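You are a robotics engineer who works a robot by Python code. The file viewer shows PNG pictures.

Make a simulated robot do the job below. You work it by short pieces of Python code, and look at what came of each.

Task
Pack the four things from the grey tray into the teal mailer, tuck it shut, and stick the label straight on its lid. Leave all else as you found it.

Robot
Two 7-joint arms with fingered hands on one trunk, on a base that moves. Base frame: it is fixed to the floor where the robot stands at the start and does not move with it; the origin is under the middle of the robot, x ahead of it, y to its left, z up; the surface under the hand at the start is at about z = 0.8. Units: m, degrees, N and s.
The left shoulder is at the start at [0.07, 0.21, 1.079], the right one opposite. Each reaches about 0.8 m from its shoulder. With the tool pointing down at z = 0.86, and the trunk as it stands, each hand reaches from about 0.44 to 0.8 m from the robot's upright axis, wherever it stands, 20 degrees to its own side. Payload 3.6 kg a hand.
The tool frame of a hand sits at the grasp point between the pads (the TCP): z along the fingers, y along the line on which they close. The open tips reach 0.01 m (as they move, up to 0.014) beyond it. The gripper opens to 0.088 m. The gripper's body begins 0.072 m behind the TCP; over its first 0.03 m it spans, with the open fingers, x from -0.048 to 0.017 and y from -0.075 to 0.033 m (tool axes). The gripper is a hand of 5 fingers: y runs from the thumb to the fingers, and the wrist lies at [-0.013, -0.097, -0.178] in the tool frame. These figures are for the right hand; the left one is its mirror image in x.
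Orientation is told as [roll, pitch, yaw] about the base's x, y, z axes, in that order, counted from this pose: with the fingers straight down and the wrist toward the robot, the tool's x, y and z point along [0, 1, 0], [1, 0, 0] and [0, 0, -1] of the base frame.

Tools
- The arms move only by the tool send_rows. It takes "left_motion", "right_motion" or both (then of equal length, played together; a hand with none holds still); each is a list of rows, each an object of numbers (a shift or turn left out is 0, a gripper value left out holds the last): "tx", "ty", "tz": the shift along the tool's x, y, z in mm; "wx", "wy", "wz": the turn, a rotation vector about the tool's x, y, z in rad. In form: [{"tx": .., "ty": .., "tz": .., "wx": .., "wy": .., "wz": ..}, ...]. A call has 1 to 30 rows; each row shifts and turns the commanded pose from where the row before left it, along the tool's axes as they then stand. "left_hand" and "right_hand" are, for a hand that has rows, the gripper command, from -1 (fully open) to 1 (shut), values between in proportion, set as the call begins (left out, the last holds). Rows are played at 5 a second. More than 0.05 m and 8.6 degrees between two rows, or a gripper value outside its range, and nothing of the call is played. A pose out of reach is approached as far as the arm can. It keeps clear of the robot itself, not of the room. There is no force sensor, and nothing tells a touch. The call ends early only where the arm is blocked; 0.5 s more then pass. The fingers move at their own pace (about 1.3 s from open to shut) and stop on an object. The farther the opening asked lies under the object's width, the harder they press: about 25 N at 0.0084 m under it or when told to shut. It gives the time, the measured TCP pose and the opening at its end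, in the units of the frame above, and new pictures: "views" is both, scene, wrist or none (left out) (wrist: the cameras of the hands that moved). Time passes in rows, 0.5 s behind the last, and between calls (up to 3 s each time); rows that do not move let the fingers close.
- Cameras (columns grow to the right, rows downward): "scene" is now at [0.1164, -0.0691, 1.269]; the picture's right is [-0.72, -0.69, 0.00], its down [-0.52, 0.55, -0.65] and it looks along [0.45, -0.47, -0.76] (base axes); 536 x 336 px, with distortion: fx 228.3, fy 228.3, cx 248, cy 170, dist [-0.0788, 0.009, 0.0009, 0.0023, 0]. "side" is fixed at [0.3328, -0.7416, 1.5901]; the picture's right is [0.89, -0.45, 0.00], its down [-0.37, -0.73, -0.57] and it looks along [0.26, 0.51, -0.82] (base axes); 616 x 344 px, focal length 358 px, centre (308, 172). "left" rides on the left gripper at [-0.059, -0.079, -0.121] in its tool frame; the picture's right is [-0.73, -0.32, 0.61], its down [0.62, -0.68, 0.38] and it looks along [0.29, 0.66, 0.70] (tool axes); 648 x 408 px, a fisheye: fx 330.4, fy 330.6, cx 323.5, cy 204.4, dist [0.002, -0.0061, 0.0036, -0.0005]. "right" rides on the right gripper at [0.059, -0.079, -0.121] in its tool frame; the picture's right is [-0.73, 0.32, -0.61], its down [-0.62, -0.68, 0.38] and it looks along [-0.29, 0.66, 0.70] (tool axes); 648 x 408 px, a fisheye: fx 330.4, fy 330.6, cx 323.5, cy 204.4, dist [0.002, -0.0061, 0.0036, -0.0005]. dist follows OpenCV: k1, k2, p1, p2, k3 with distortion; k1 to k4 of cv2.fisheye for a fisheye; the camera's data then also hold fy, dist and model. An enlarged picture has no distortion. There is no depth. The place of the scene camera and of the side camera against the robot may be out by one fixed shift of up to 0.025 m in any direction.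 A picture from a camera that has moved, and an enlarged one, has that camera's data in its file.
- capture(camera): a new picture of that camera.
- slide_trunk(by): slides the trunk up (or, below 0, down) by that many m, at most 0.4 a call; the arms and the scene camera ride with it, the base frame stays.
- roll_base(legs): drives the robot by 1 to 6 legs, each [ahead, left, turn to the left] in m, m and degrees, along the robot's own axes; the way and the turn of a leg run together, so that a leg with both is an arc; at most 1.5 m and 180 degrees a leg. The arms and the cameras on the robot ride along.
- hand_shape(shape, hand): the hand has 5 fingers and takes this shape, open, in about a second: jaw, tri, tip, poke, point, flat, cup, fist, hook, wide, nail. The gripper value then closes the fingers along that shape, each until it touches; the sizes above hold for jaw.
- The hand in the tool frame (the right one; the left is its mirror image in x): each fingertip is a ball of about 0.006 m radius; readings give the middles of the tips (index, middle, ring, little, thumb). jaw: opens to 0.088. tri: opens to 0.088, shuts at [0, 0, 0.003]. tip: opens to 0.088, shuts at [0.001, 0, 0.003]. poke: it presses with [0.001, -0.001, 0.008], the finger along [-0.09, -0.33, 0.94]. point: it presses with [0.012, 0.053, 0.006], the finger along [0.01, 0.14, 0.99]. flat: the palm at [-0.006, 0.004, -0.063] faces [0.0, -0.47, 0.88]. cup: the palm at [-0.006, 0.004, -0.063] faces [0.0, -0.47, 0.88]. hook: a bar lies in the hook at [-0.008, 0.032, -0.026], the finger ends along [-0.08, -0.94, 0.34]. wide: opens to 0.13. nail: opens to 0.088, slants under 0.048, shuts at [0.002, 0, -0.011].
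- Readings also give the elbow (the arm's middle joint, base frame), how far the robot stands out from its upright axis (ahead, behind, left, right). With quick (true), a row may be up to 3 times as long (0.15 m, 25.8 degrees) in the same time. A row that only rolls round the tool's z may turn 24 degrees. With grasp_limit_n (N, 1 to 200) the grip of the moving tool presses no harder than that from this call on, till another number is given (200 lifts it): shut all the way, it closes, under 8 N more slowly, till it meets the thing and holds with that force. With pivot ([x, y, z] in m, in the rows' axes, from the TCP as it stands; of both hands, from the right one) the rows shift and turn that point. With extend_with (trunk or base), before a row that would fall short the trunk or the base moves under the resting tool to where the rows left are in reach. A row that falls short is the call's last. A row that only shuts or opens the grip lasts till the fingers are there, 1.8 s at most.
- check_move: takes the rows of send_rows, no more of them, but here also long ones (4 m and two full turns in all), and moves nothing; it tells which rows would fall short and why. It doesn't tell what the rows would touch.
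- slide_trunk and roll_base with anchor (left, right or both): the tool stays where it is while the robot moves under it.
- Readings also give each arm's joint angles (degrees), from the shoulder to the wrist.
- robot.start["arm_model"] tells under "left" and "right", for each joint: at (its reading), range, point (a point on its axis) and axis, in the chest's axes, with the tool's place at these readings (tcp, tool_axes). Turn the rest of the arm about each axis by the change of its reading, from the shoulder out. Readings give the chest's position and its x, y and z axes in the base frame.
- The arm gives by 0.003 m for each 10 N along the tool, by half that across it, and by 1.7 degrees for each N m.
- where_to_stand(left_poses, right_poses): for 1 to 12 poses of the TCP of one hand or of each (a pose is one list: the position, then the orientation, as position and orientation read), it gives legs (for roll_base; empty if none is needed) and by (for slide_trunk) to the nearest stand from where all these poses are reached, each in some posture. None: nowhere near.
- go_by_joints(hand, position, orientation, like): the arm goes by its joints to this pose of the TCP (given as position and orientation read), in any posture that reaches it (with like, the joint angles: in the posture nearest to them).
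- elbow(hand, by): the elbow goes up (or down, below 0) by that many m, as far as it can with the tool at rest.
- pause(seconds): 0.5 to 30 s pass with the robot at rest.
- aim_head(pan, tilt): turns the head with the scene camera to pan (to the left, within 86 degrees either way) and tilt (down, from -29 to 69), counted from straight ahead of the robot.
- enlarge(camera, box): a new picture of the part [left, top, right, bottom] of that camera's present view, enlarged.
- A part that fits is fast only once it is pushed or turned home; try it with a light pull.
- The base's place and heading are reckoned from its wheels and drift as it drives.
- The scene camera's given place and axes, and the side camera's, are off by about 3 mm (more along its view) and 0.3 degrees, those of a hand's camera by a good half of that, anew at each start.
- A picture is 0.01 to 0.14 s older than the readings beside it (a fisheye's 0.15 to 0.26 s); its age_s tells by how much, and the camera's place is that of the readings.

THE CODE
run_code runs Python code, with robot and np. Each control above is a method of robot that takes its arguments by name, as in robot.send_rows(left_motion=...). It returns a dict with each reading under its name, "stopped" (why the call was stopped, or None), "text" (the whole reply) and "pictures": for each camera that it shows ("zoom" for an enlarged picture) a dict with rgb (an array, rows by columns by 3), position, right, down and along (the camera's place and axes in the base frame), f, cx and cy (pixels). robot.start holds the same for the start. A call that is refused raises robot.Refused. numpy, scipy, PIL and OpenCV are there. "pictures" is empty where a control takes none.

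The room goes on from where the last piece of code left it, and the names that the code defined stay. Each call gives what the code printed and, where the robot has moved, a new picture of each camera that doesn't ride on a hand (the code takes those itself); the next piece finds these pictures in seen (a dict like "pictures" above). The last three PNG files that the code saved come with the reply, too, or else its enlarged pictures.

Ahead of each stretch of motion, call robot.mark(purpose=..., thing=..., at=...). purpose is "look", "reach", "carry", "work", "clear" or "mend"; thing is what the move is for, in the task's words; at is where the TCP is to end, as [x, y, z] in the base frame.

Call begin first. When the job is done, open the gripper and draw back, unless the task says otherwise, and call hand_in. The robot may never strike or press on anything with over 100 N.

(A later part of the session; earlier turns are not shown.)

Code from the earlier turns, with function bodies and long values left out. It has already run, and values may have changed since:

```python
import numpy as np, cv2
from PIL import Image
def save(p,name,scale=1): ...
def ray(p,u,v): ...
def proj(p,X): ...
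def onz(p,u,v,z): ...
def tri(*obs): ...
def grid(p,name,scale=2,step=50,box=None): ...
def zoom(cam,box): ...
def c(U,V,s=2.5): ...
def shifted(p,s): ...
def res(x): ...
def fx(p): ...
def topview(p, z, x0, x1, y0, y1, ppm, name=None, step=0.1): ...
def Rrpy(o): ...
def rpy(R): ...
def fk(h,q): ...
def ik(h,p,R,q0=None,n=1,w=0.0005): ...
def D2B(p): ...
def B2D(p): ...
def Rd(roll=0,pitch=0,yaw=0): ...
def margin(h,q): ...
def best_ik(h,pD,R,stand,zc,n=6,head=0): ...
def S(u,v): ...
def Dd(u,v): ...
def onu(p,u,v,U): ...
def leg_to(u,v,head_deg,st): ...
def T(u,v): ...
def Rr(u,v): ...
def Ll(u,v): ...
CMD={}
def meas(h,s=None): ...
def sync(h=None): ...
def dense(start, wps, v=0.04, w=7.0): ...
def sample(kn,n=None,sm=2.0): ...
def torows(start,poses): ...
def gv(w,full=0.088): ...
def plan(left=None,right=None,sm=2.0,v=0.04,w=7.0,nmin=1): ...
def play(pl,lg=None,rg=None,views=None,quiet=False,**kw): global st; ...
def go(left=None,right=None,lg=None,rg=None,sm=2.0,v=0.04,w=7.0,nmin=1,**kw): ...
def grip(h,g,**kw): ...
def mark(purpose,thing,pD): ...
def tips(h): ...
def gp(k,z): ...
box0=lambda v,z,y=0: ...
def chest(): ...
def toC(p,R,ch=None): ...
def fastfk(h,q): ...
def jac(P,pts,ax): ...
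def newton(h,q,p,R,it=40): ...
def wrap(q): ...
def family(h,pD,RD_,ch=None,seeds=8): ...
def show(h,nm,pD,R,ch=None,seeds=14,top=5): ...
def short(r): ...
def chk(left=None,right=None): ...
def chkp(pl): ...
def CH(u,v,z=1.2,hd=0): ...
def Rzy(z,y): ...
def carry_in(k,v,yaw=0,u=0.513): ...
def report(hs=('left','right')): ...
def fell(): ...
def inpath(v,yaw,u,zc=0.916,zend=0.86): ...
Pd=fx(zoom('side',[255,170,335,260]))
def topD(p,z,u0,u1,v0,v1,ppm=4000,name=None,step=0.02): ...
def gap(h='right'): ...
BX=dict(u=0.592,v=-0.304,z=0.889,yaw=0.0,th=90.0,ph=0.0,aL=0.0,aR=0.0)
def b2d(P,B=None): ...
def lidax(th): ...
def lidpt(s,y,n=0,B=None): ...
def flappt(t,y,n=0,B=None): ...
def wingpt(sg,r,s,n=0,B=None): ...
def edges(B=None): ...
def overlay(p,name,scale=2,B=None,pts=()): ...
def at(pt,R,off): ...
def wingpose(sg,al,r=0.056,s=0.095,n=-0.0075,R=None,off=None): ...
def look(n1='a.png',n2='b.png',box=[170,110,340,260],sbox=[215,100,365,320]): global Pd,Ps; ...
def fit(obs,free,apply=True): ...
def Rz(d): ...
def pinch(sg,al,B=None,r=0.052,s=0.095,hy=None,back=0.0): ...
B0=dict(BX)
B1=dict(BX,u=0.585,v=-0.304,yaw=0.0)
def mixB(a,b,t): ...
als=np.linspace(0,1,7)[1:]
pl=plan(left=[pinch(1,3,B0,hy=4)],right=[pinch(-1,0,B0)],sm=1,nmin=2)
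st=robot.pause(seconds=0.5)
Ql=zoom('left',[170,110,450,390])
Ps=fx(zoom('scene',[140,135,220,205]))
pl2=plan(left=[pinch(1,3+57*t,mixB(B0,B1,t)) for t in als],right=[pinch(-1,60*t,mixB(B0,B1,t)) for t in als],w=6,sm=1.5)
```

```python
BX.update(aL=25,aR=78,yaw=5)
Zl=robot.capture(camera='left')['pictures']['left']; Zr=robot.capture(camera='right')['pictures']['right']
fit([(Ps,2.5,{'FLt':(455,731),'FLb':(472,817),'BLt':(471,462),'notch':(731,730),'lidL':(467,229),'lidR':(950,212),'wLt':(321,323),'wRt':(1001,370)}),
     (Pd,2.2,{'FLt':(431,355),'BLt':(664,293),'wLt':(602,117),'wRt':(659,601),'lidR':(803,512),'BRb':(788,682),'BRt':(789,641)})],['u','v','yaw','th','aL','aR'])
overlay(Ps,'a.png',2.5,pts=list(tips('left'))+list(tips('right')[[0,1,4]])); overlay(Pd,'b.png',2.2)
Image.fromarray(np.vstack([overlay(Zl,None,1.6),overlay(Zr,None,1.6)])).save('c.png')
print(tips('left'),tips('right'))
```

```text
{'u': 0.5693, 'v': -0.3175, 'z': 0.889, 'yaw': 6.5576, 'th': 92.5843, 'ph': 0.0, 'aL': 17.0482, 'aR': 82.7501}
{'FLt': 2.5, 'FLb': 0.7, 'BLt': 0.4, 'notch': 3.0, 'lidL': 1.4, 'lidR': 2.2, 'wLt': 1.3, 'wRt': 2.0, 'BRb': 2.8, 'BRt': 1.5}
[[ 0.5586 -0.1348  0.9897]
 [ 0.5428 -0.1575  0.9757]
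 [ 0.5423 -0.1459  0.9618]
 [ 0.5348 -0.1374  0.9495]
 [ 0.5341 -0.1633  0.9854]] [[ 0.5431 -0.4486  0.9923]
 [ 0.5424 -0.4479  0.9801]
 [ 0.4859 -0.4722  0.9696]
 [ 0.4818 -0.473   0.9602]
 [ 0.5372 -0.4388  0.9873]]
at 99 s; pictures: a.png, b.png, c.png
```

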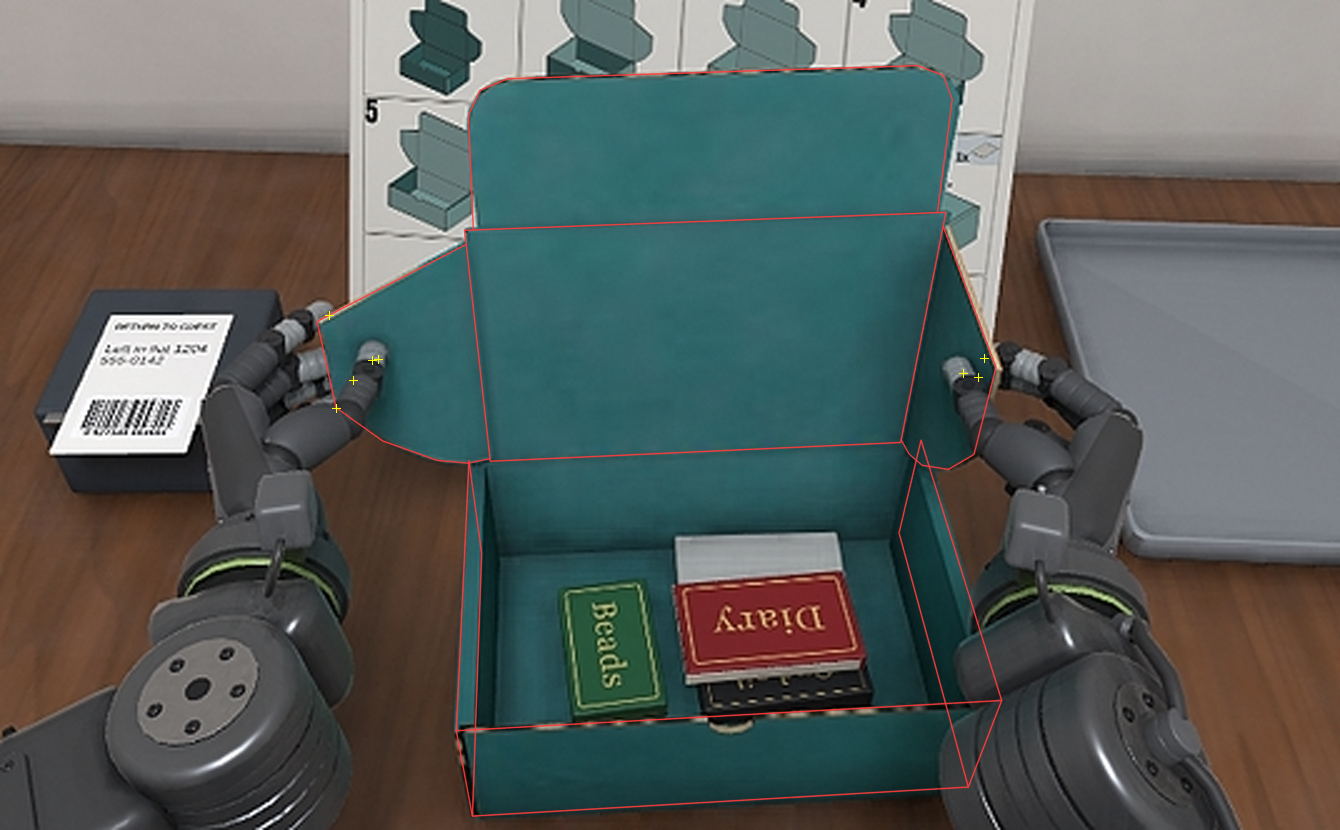

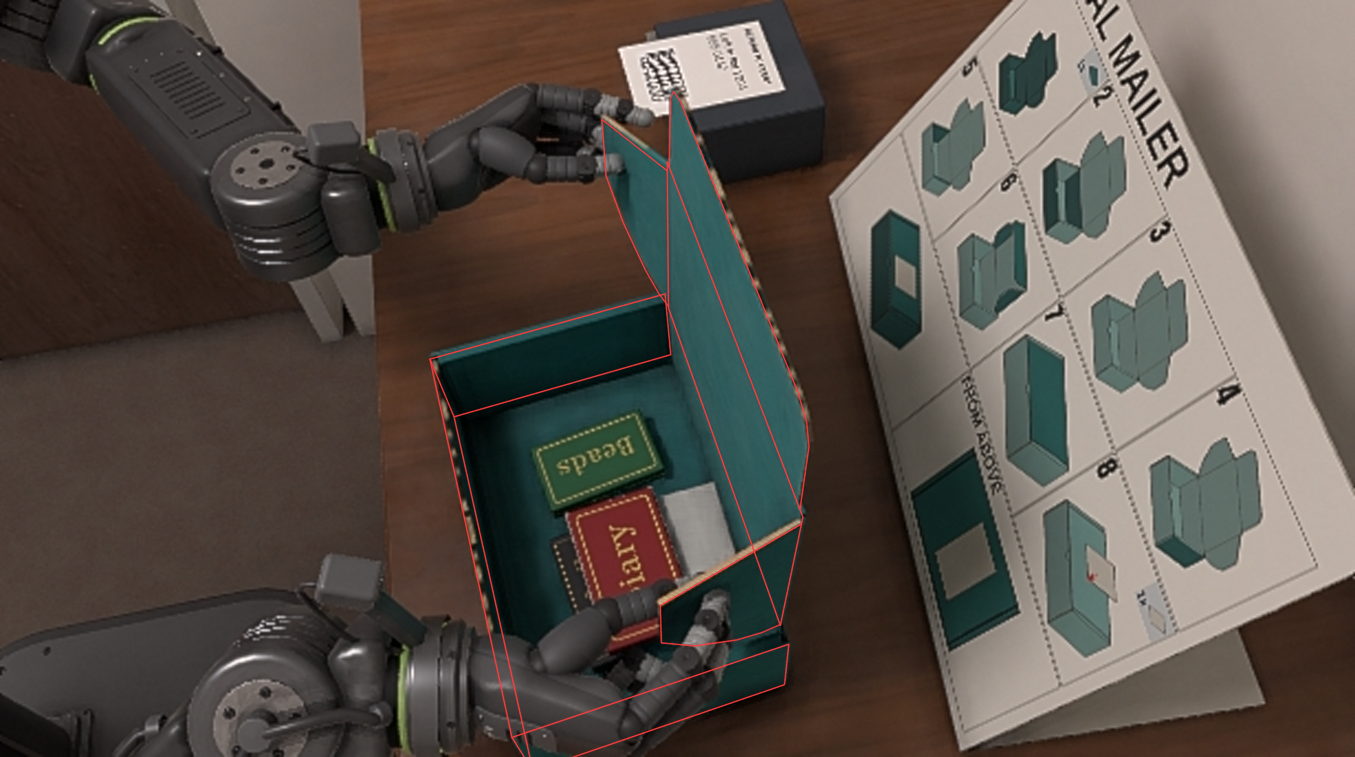

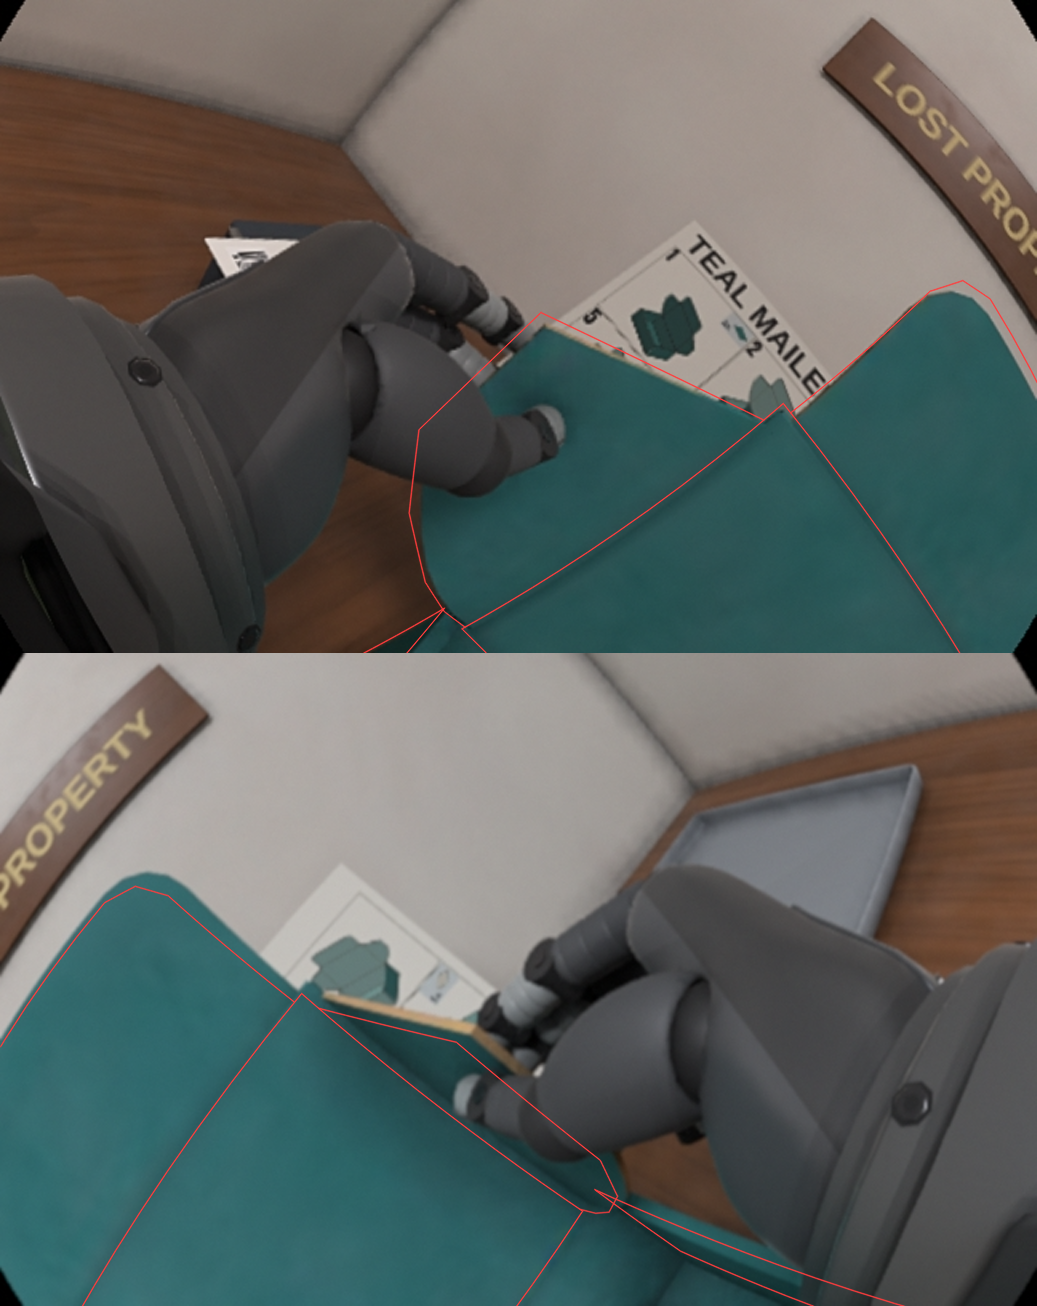

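```python
sync()
mark('clear','right wing of the mailer',CMD['right'][0])
grip('right',gv(0.075))
print(st['left_fingertips'],st['right_fingertips'])
look()
Zl=robot.capture(camera='left')['pictures']['left']; Zr=robot.capture(camera='right')['pictures']['right']
Image.fromarray(np.vstack([overlay(Zl,None,1.6),overlay(Zr,None,1.6)])).save('c.png')
```

```text
rows 1
right p [ 0.5365 -0.4436  0.9855] rpy [ 84.8   0.1 -60. ] err mm [-1.2  3.   0. ] deg [-0.  -0.1  0.6] w 0.0732 q [5.2, 16.9, -24.7, 115.8, -40.9, -46.3, 140.3] elb [ 0.092 -0.591  0.903]
t 101.2 stopped None chest z 1.1977
[[-0.0056, 0.0339, 0.0063], [0.0084, 0.0063, 0.005], [0.0223, 0.0171, -0.0003], [0.036, 0.0197, -0.0096], [-0.0009, -0.003, -0.0004]] [[0.0084, 0.0434, 0.0037], [-0.0072, 0.0431, 0.0027], [-0.0209, -0.0062, -0.0442], [-0.0303, -0.0067, -0.0522], [0.0004, -0.0444, 0.0019]]
at 101 s; pictures: scene, side, a.png, b.png, c.png
```

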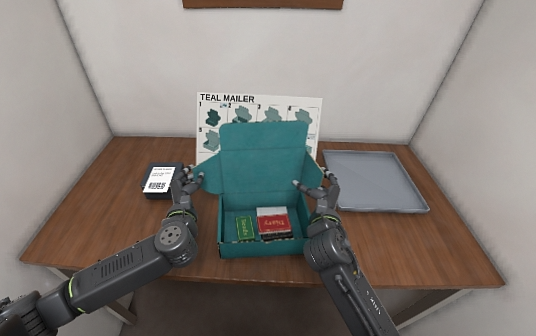

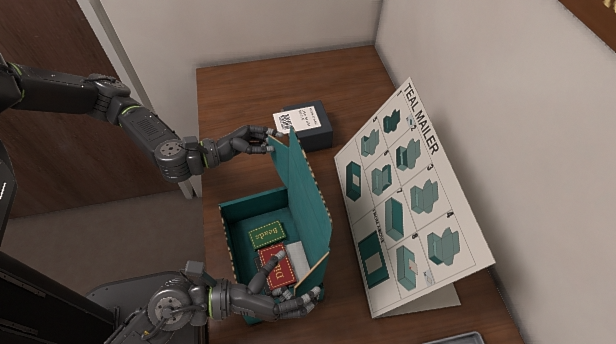

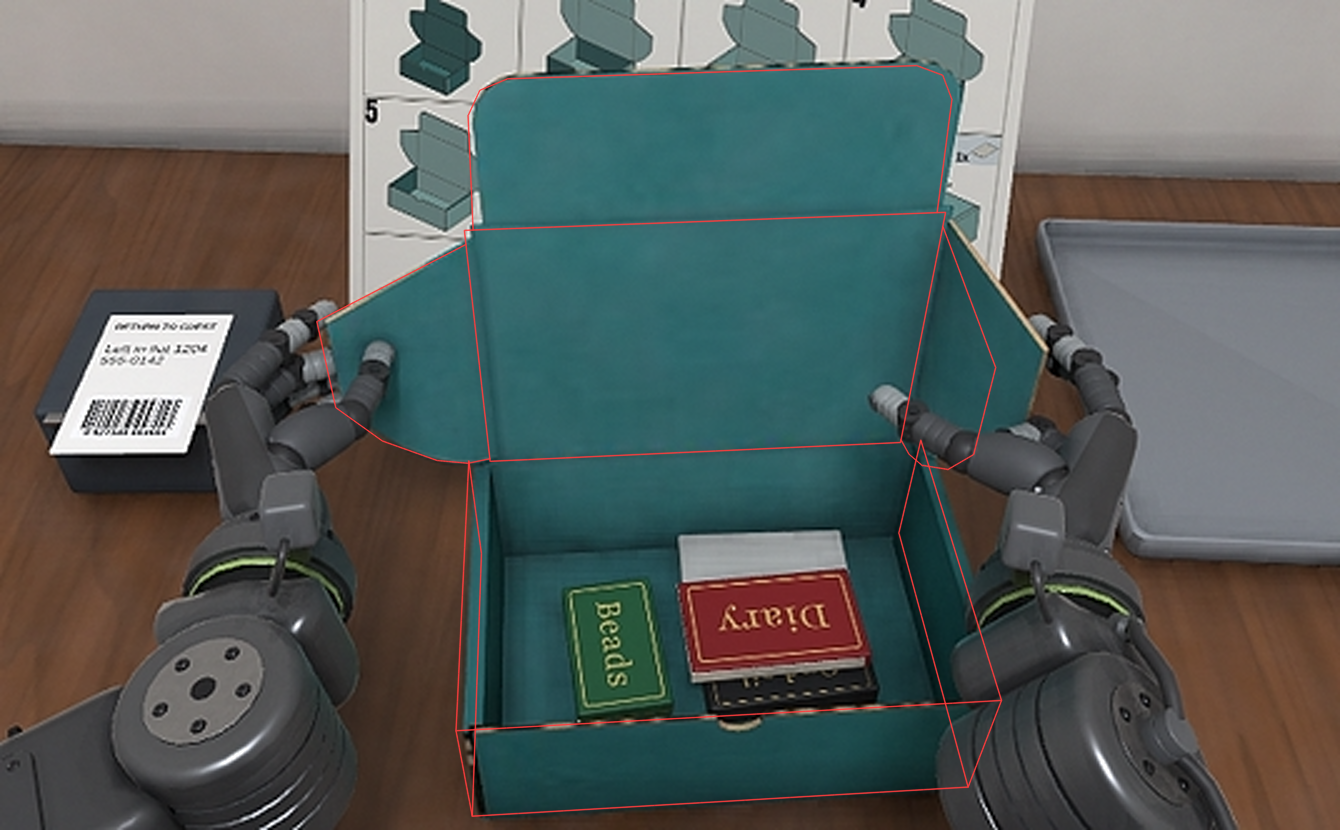

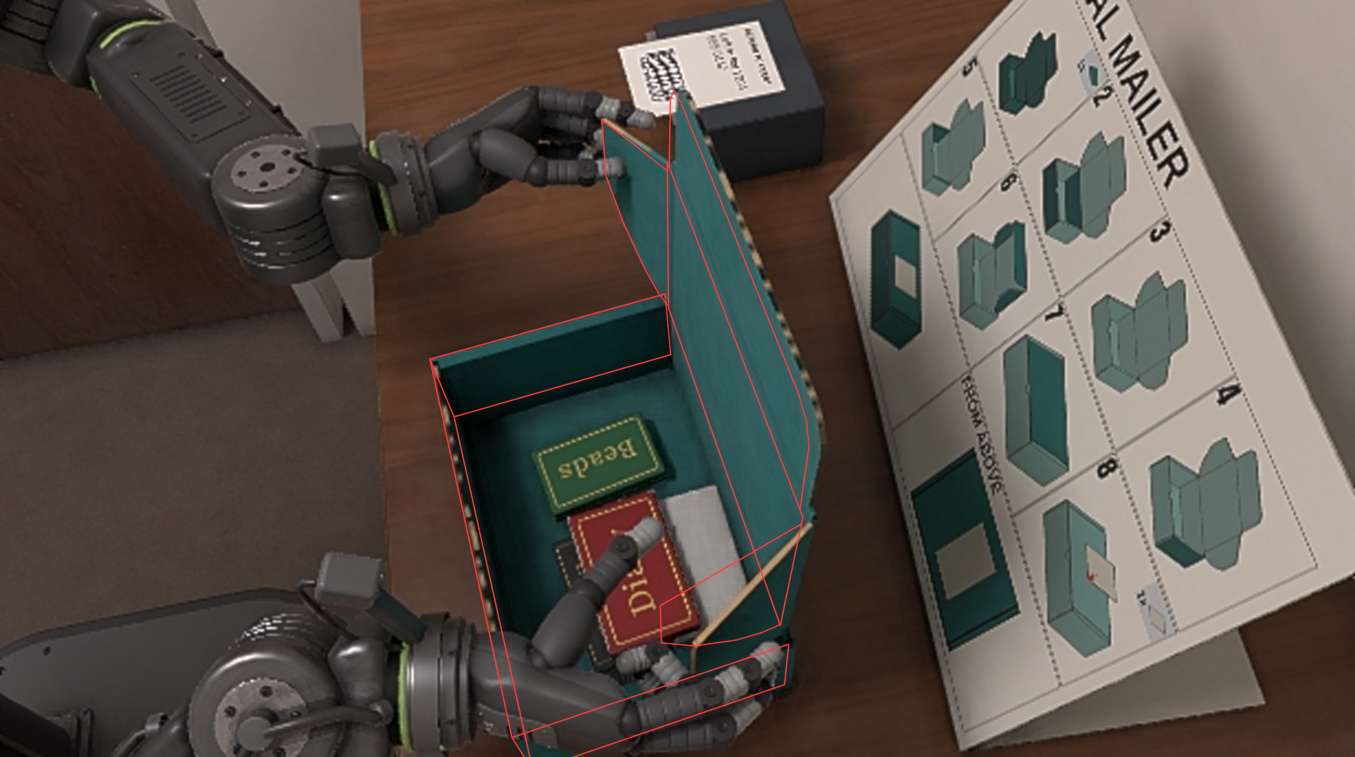

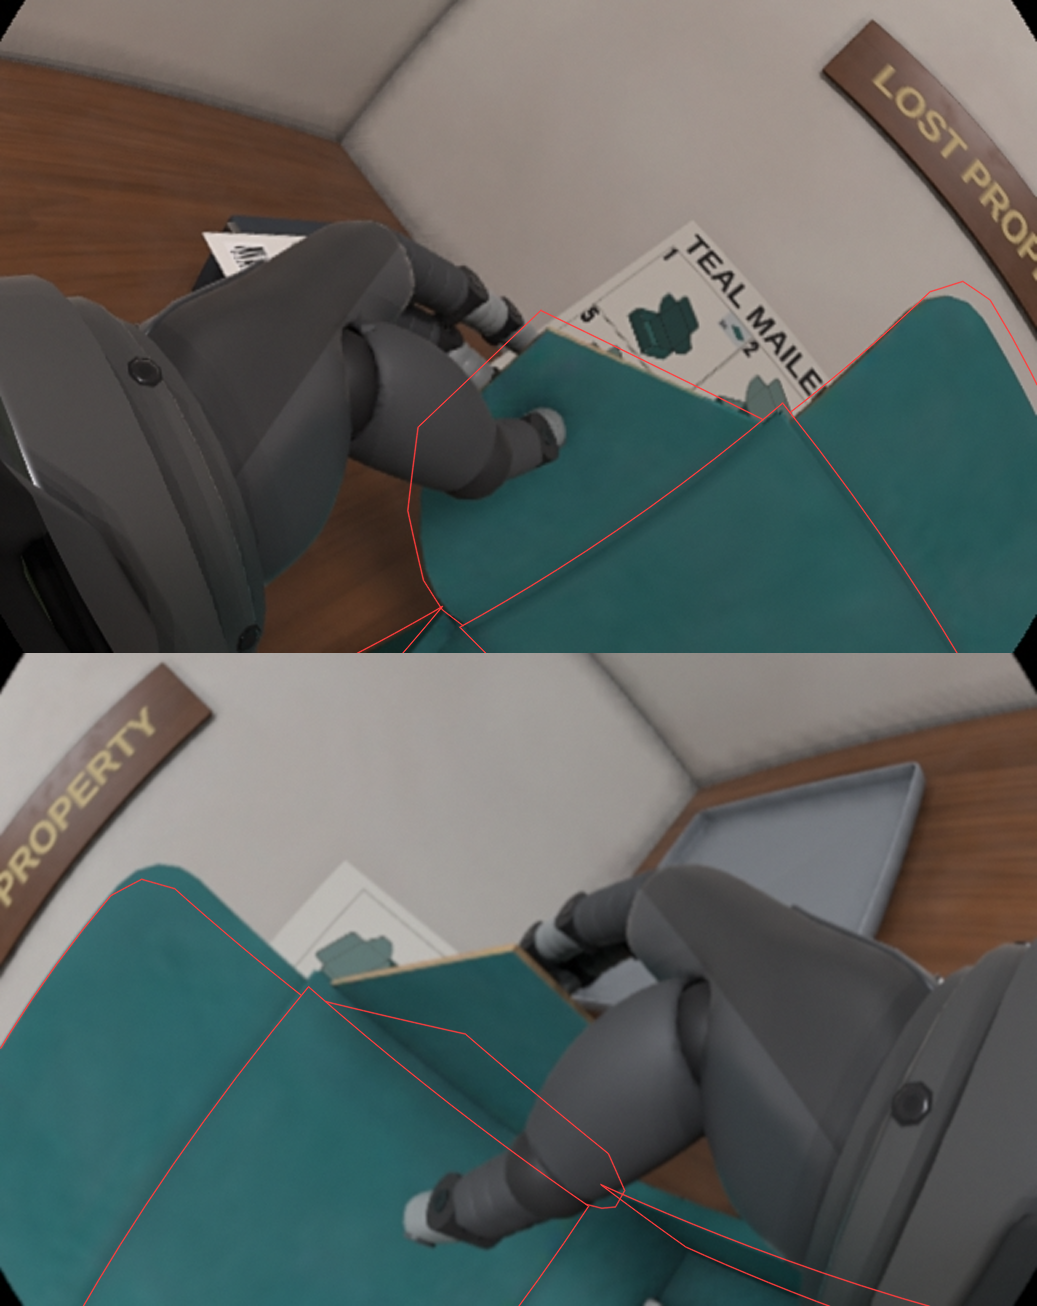

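```python
fit([(Ps,2.5,{'FLt':(462,731),'FLb':(478,816),'BLt':(476,461),'notch':(739,727),'lidL':(472,225),'lidR':(955,207),'wLt':(326,324),'wRt':(1046,349)}),
     (Pd,2.2,{'FLt':(432,360),'BLt':(665,297),'wLt':(604,122),'wRt':(695,644),'lidR':(813,513)}),
     (Zr,1.6,{'wRt':(517,946-653),'lidR':(318,970-653)}),(Zl,1.6,{'wLt':(548,329),'lidL':(781,408)})],['u','v','yaw','th','aL','aR'])
print(tips('right'))
```

```text
{'u': 0.569, 'v': -0.321, 'z': 0.889, 'yaw': 6.3795, 'th': 94.2418, 'ph': 0.0, 'aL': 20.454, 'aR': 64.5881}
{'FLt': 2.2, 'FLb': 0.1, 'BLt': 0.6, 'notch': 1.7, 'lidL': 1.8, 'lidR': 3.7, 'wLt': 2.5, 'wRt': 3.8}
[[ 0.562  -0.4789  0.9935]
 [ 0.5598 -0.4799  0.978 ]
 [ 0.4936 -0.4611  0.9687]
 [ 0.4857 -0.4651  0.9601]
 [ 0.516  -0.4041  0.9858]]
at 101 s; pictures: none, as the robot has not moved
```

```python
sync()
offR=np.array([0.0005,0.0432,0.0032]); Rh=CMD['right'][1]
def rpush(al,r=0.057,R=None):
    B=dict(BX,aR=al); return at(wingpt(-1,r,0.097,-0.0075,B),Rh if R is None else R,offR)
Rw=[rpush(a) for a in (62,72,82,92,103)]
pl=plan(right=Rw,v=0.014,sm=1.5)
def fpinch(ph,pitch,t=0.052,y=-0.025,back=0,B=None,dz=0):
    B=dict(B or BX); B['ph']=ph; R=Rz(B['yaw'])@Rd(0,pitch,0)
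    p,R=at(flappt(t,y,0,B),R,(0,0,0.003+back)); return (p+np.array([0,0,dz]),R)
c0=dict(CMD); CMD['right']=pl['right'][-1]
pe=CMD['right'][0]
Rw2=[(pe+np.array([-0.012,-0.02,0.03]),None,0.03),((0.50,-0.385,1.10),Rd(45,-25,-25)),fpinch(0,-25,back=0.06),(*fpinch(0,-25),0.025)]
pl2=plan(right=Rw2,sm=1.5); CMD['right']=pl2['right'][-1]
Bf=dict(BX,th=90)
pl3=plan(right=[fpinch(a,-25-a*0.62,B=Bf) for a in (15,30,45,60,75,90,105)])
CMD.update(c0)
chkp({'right':pl['right']+pl2['right']+pl3['right']}); print([len(x['right']) for x in (pl,pl2,pl3)]); print(Rw2[-1][0],Rw2[-2][0])
```

```text
every row is in reach
[6, 19, 12]
[ 0.5856 -0.3443  1.0962] [ 0.5604 -0.3472  1.1505]
at 101 s; pictures: scene, side
```

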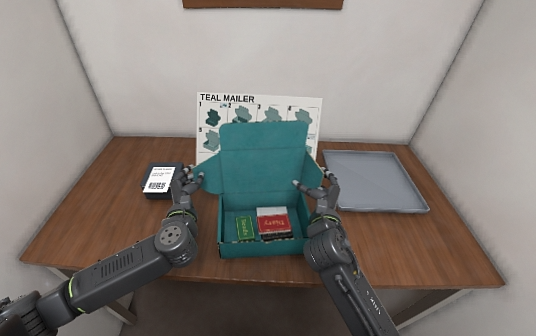

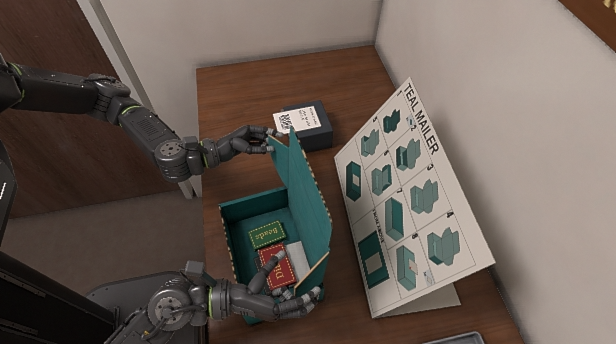

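```python
mark('work','right wing of the mailer',Rw[-1][0])
play(pl); BX['aR']=103
look()
Zr=robot.capture(camera='right')['pictures']['right']; overlay(Zr,'c.png',1.6);
```

```text
rows 6
right p [ 0.5081 -0.3979  0.988 ] rpy [ 84.8   0.2 -60. ] err mm [ 1.2 -1.2 -1.8] deg [ 0.1  0.  -0. ] w 0.0744 q [2.0, 11.0, -29.6, 119.1, -48.6, -50.0, 139.2] elb [ 0.074 -0.554  0.895]
t 103.2 stopped None chest z 1.198
at 103 s; pictures: scene, side, a.png, b.png, c.png
```

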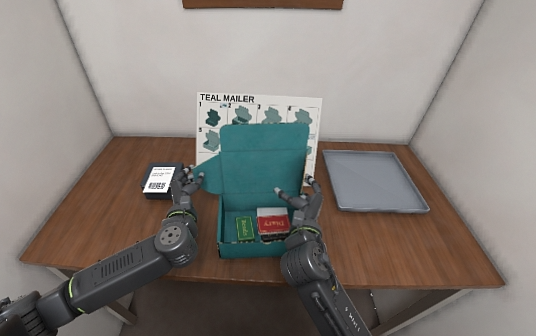

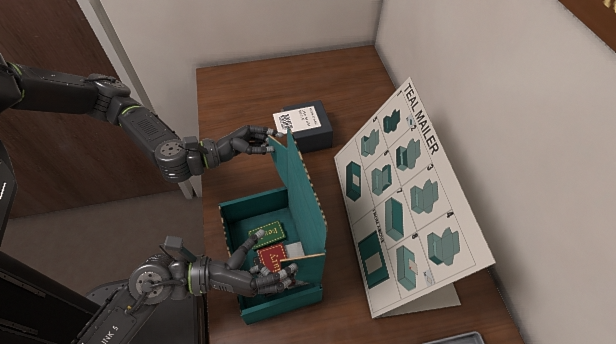

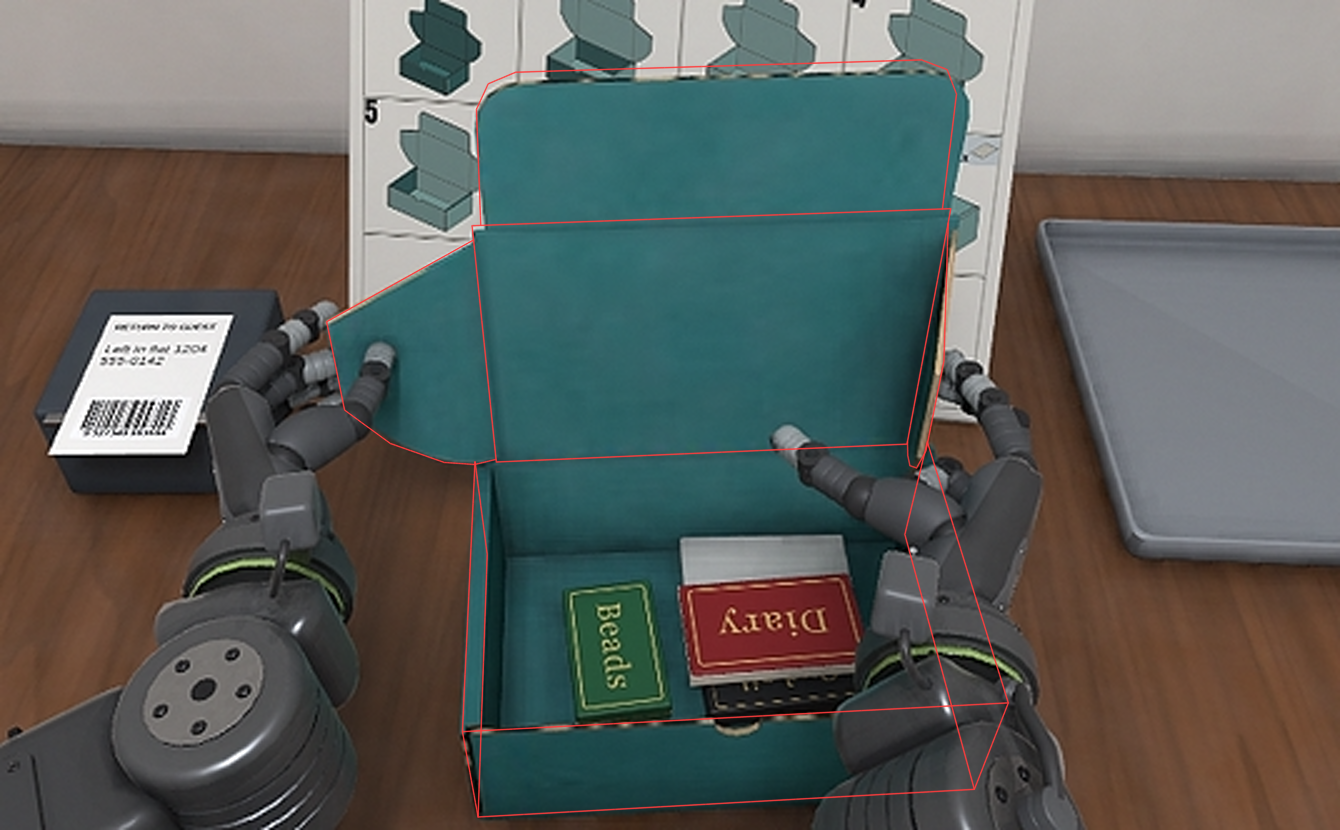

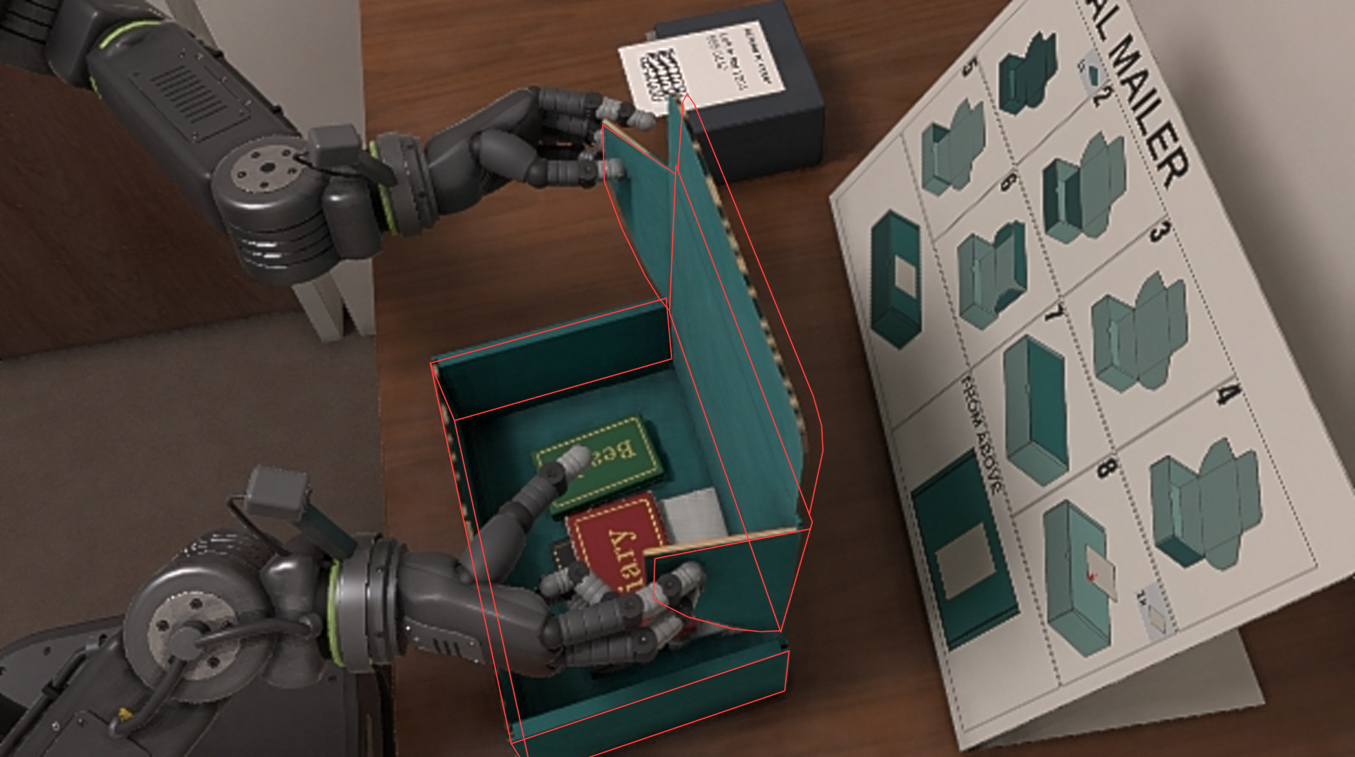

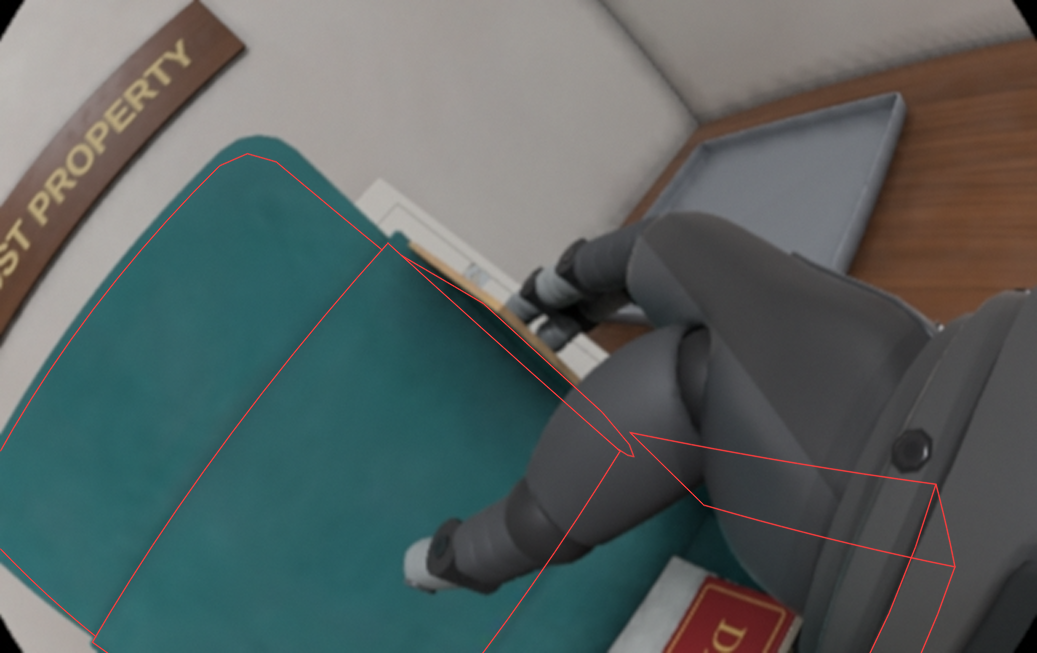

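```python
sync('right'); BX['th']=93; BX['v']=-0.3215
pe=CMD['right'][0]
Rw2=[(pe+np.array([-0.012,-0.02,0.03]),None,0.03),((0.495,-0.385,1.10),Rd(45,-25,-25)),fpinch(0,-25,back=0.06),(*fpinch(0,-25),0.025)]
pl2=plan(right=Rw2,sm=1.5)
mark('reach','tuck flap of the mailer',Rw2[-1][0])
play(pl2); BX['aR']=86
look()
Zl=robot.capture(camera='left')['pictures']['left']; Zr=robot.capture(camera='right')['pictures']['right']
Image.fromarray(np.vstack([overlay(Zl,None,1.6),overlay(Zr,None,1.6)])).save('c.png')
```

```text
rows 19
right p [ 0.5802 -0.3434  1.0988] rpy [  0.  -24.9   6.2] err mm [-1.   1.8  2.4] deg [-0.   0.1 -0.2] w 0.0756 q [91.6, 31.7, -88.8, 106.3, 32.2, -71.8, 78.1] elb [ 0.314 -0.648  1.21 ]
t 108.0 stopped None chest z 1.2025
at 108 s; pictures: scene, side, a.png, b.png, c.png
```

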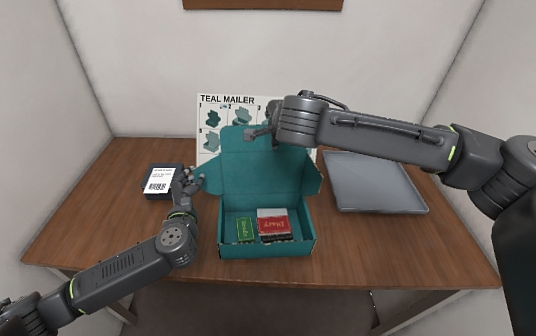

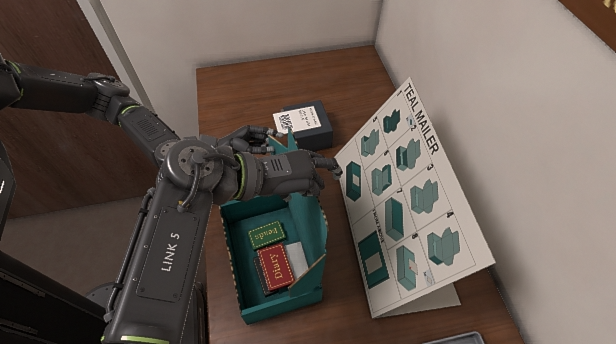

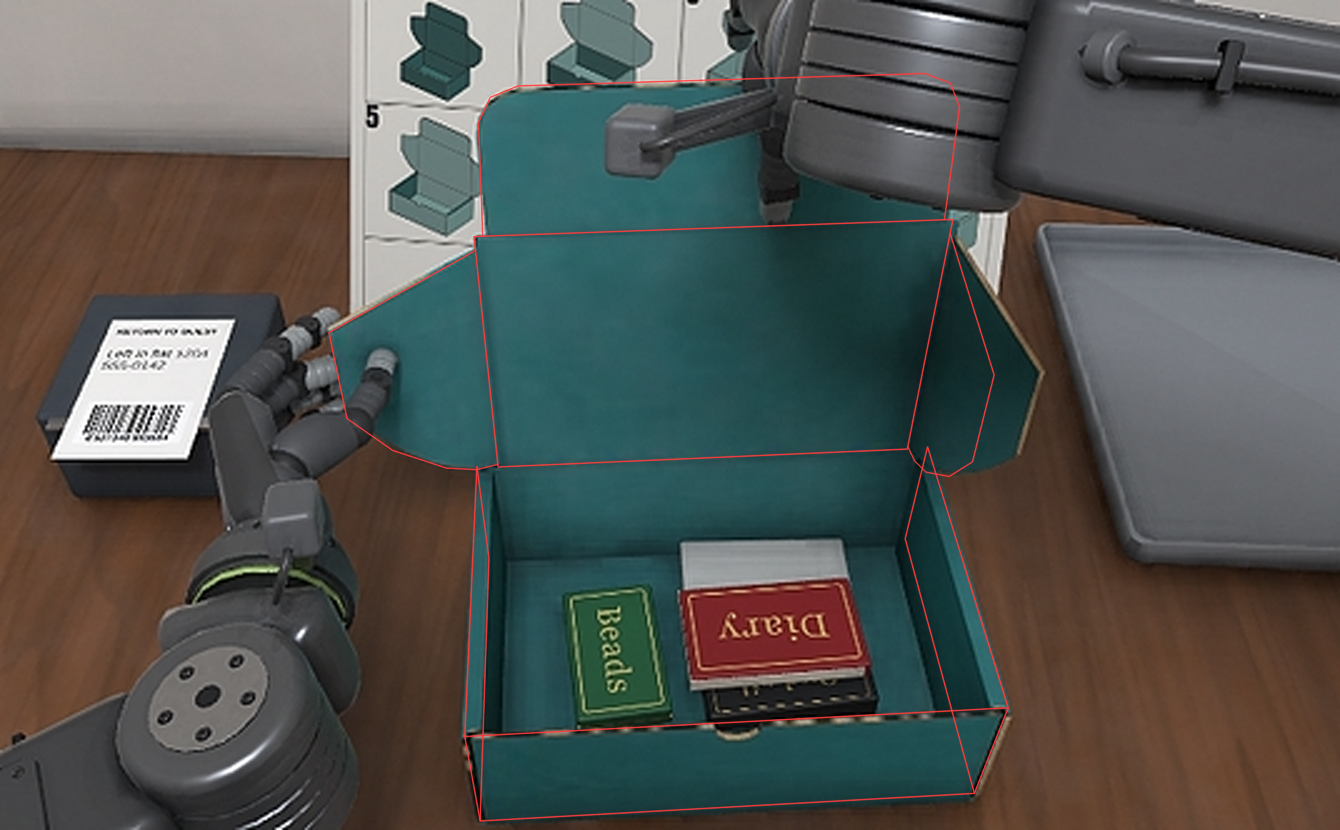

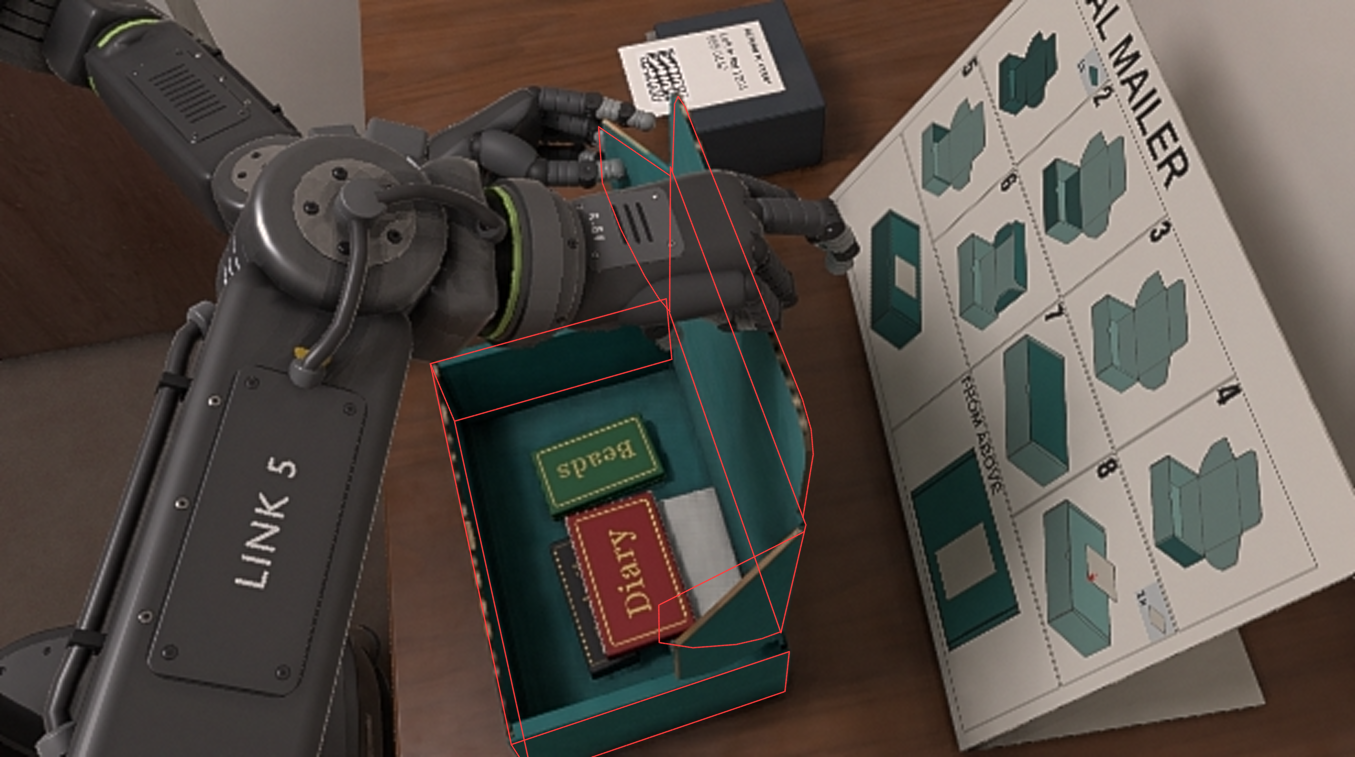

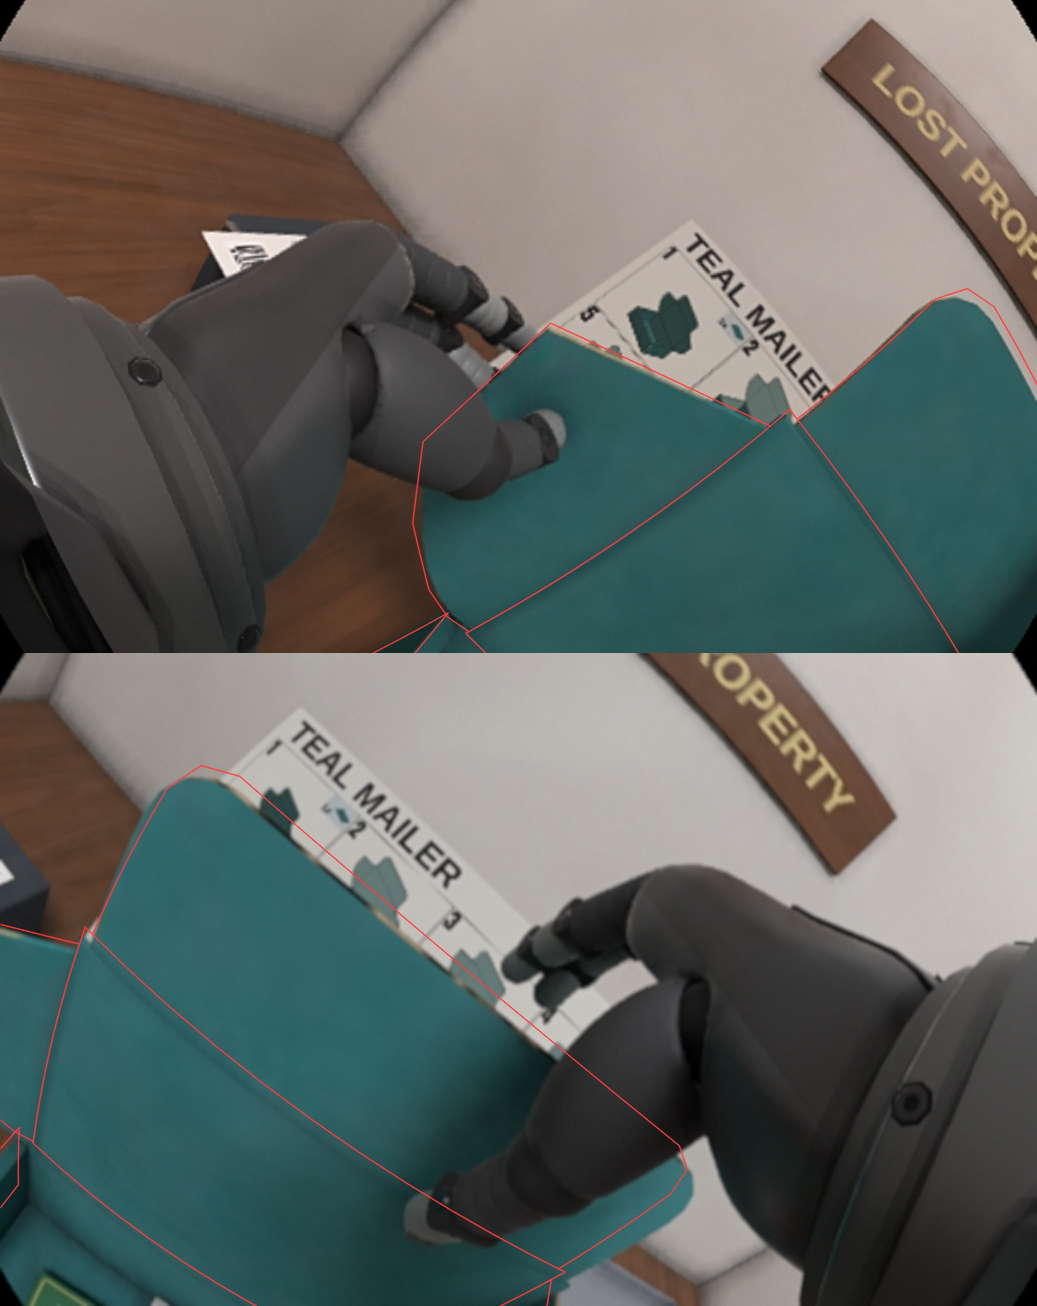

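```python
BX['aR']=68
fit([(Ps,2.5,{'FLt':(464,736),'FLb':(481,821),'FRt':(1010,715),'FRb':(976,797),'BLt':(478,467),'notch':(738,737),'lidL':(475,237),'lidR':(961,221),'wLt':(329,331),'wRt':(1041,372),'wRm':(1021,454)}),
     (Pd,2.2,{'FLt':(432,361),'FRt':(509,737),'BRb':(786,688),'wLt':(604,122),'wRt':(676,646),'wRm':(677,679),'lidR':(803,523)})],['u','v','yaw','th','aL','aR'])
Bs=dict(BX)
fit([(Zr,1.6,{'lidL':(82,938-653),'lidR':(569,1288-653),'fL':(163,790-653),'fR':(692,1172-653)}),(Zl,1.6,{'wLt':(548,329),'lidL':(783,413)})],['u','v','z'],apply=False)
print(tips('right'),tips('left'))
```

```text
{'u': 0.5682, 'v': -0.3221, 'z': 0.889, 'yaw': 6.0579, 'th': 92.7521, 'ph': 0.0, 'aL': 17.3521, 'aR': 68.5504}
{'FLt': 2.0, 'FLb': 1.1, 'FRt': 3.7, 'FRb': 1.1, 'BLt': 0.6, 'notch': 2.5, 'lidL': 0.2, 'lidR': 1.9, 'wLt': 1.5, 'wRt': 0.7, 'wRm': 1.5, 'BRb': 3.6}
{'u': 0.5649, 'v': -0.3228, 'z': 0.8876, 'yaw': 6.0579, 'th': 92.7521, 'ph': 0.0, 'aL': 17.3521, 'aR': 68.5504}
{'lidL': 2.6, 'lidR': 2.8, 'fL': 8.5, 'fR': 4.3, 'wLt': 1.4}
[[ 0.6197 -0.3324  1.1135]
 [ 0.6217 -0.3458  1.1137]
 [ 0.5574 -0.367   1.1384]
 [ 0.5555 -0.3766  1.1433]
 [ 0.5409 -0.3473  1.0784]] [[ 0.5589 -0.1375  0.9897]
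 [ 0.543  -0.1602  0.9759]
 [ 0.5428 -0.1477  0.9625]
 [ 0.5351 -0.1403  0.9496]
 [ 0.5356 -0.167   0.9837]]
at 108 s; pictures: none, as the robot has not moved
```

```python
sync('right')
BX['u']=0.567; BX['z']=0.888
mark('work','tuck flap of the mailer',fpinch(50,-52)[0])
grip('right',1,grasp_limit_n=22); print(st['right_fingertips'])
if gap()>0.004:
    st=robot.pause(seconds=0.5); print(st['right_fingertips'])
if gap()<0.004:
    sync('right'); t0=(CMD['right'][0]+CMD['right'][1][:,2]*0.003-flappt(0,-0.025))[2]; print('t0',t0)
    Bf=dict(BX,th=92)
    pl3=plan(right=[fpinch(a,-25-a*0.55,t=t0-0.001,B=Bf) for a in (10,20,30,40,50)],v=0.01,sm=1.5)
    play(pl3); BX.update(Bf); BX['ph']=50
    print(st['right_fingertips'])
look()
Zl=robot.capture(camera='left')['pictures']['left']; Zr=robot.capture(camera='right')['pictures']['right']
Image.fromarray(np.vstack([overlay(Zl,None,1.6),overlay(Zr,None,1.6)])).save('c.png')
```

```text
rows 1
right p [ 0.5809 -0.3431  1.0983] rpy [  0.2 -24.7   6.2] err mm [ 0.7  0.3 -0.5] deg [0.2 0.2 0.1] w 0.0003 q [91.6, 31.7, -88.8, 106.3, 32.3, -71.8, 78.0] elb [ 0.314 -0.648  1.21 ]
t 111.6 stopped None chest z 1.2025
[[0.0082, 0.0013, 0.003], [-0.0077, 0.0028, 0.0022], [-0.0214, -0.0061, -0.0514], [-0.0299, -0.0066, -0.0559], [-0.0004, -0.0085, 0.002]]
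t0 0.054750964277960446
rows 7
right p [ 0.5326 -0.3512  1.0855] rpy [ -0.1 -52.9   6.5] err mm [-0.2 -0.3  6.8] deg [-0.  -0.4  0.4] w 0.0003 q [77.8, 37.6, -94.1, 124.1, -15.1, -81.0, 94.0] elb [ 0.294 -0.677  1.141]
t 113.7 stopped None chest z 1.1999
[[0.0075, 0.004, 0.003], [-0.0081, 0.0041, 0.0018], [-0.0205, -0.0042, -0.0548], [-0.0309, -0.0059, -0.0587], [0.0008, -0.0056, 0.0011]]
at 114 s; pictures: scene, side, a.png, b.png, c.png
```

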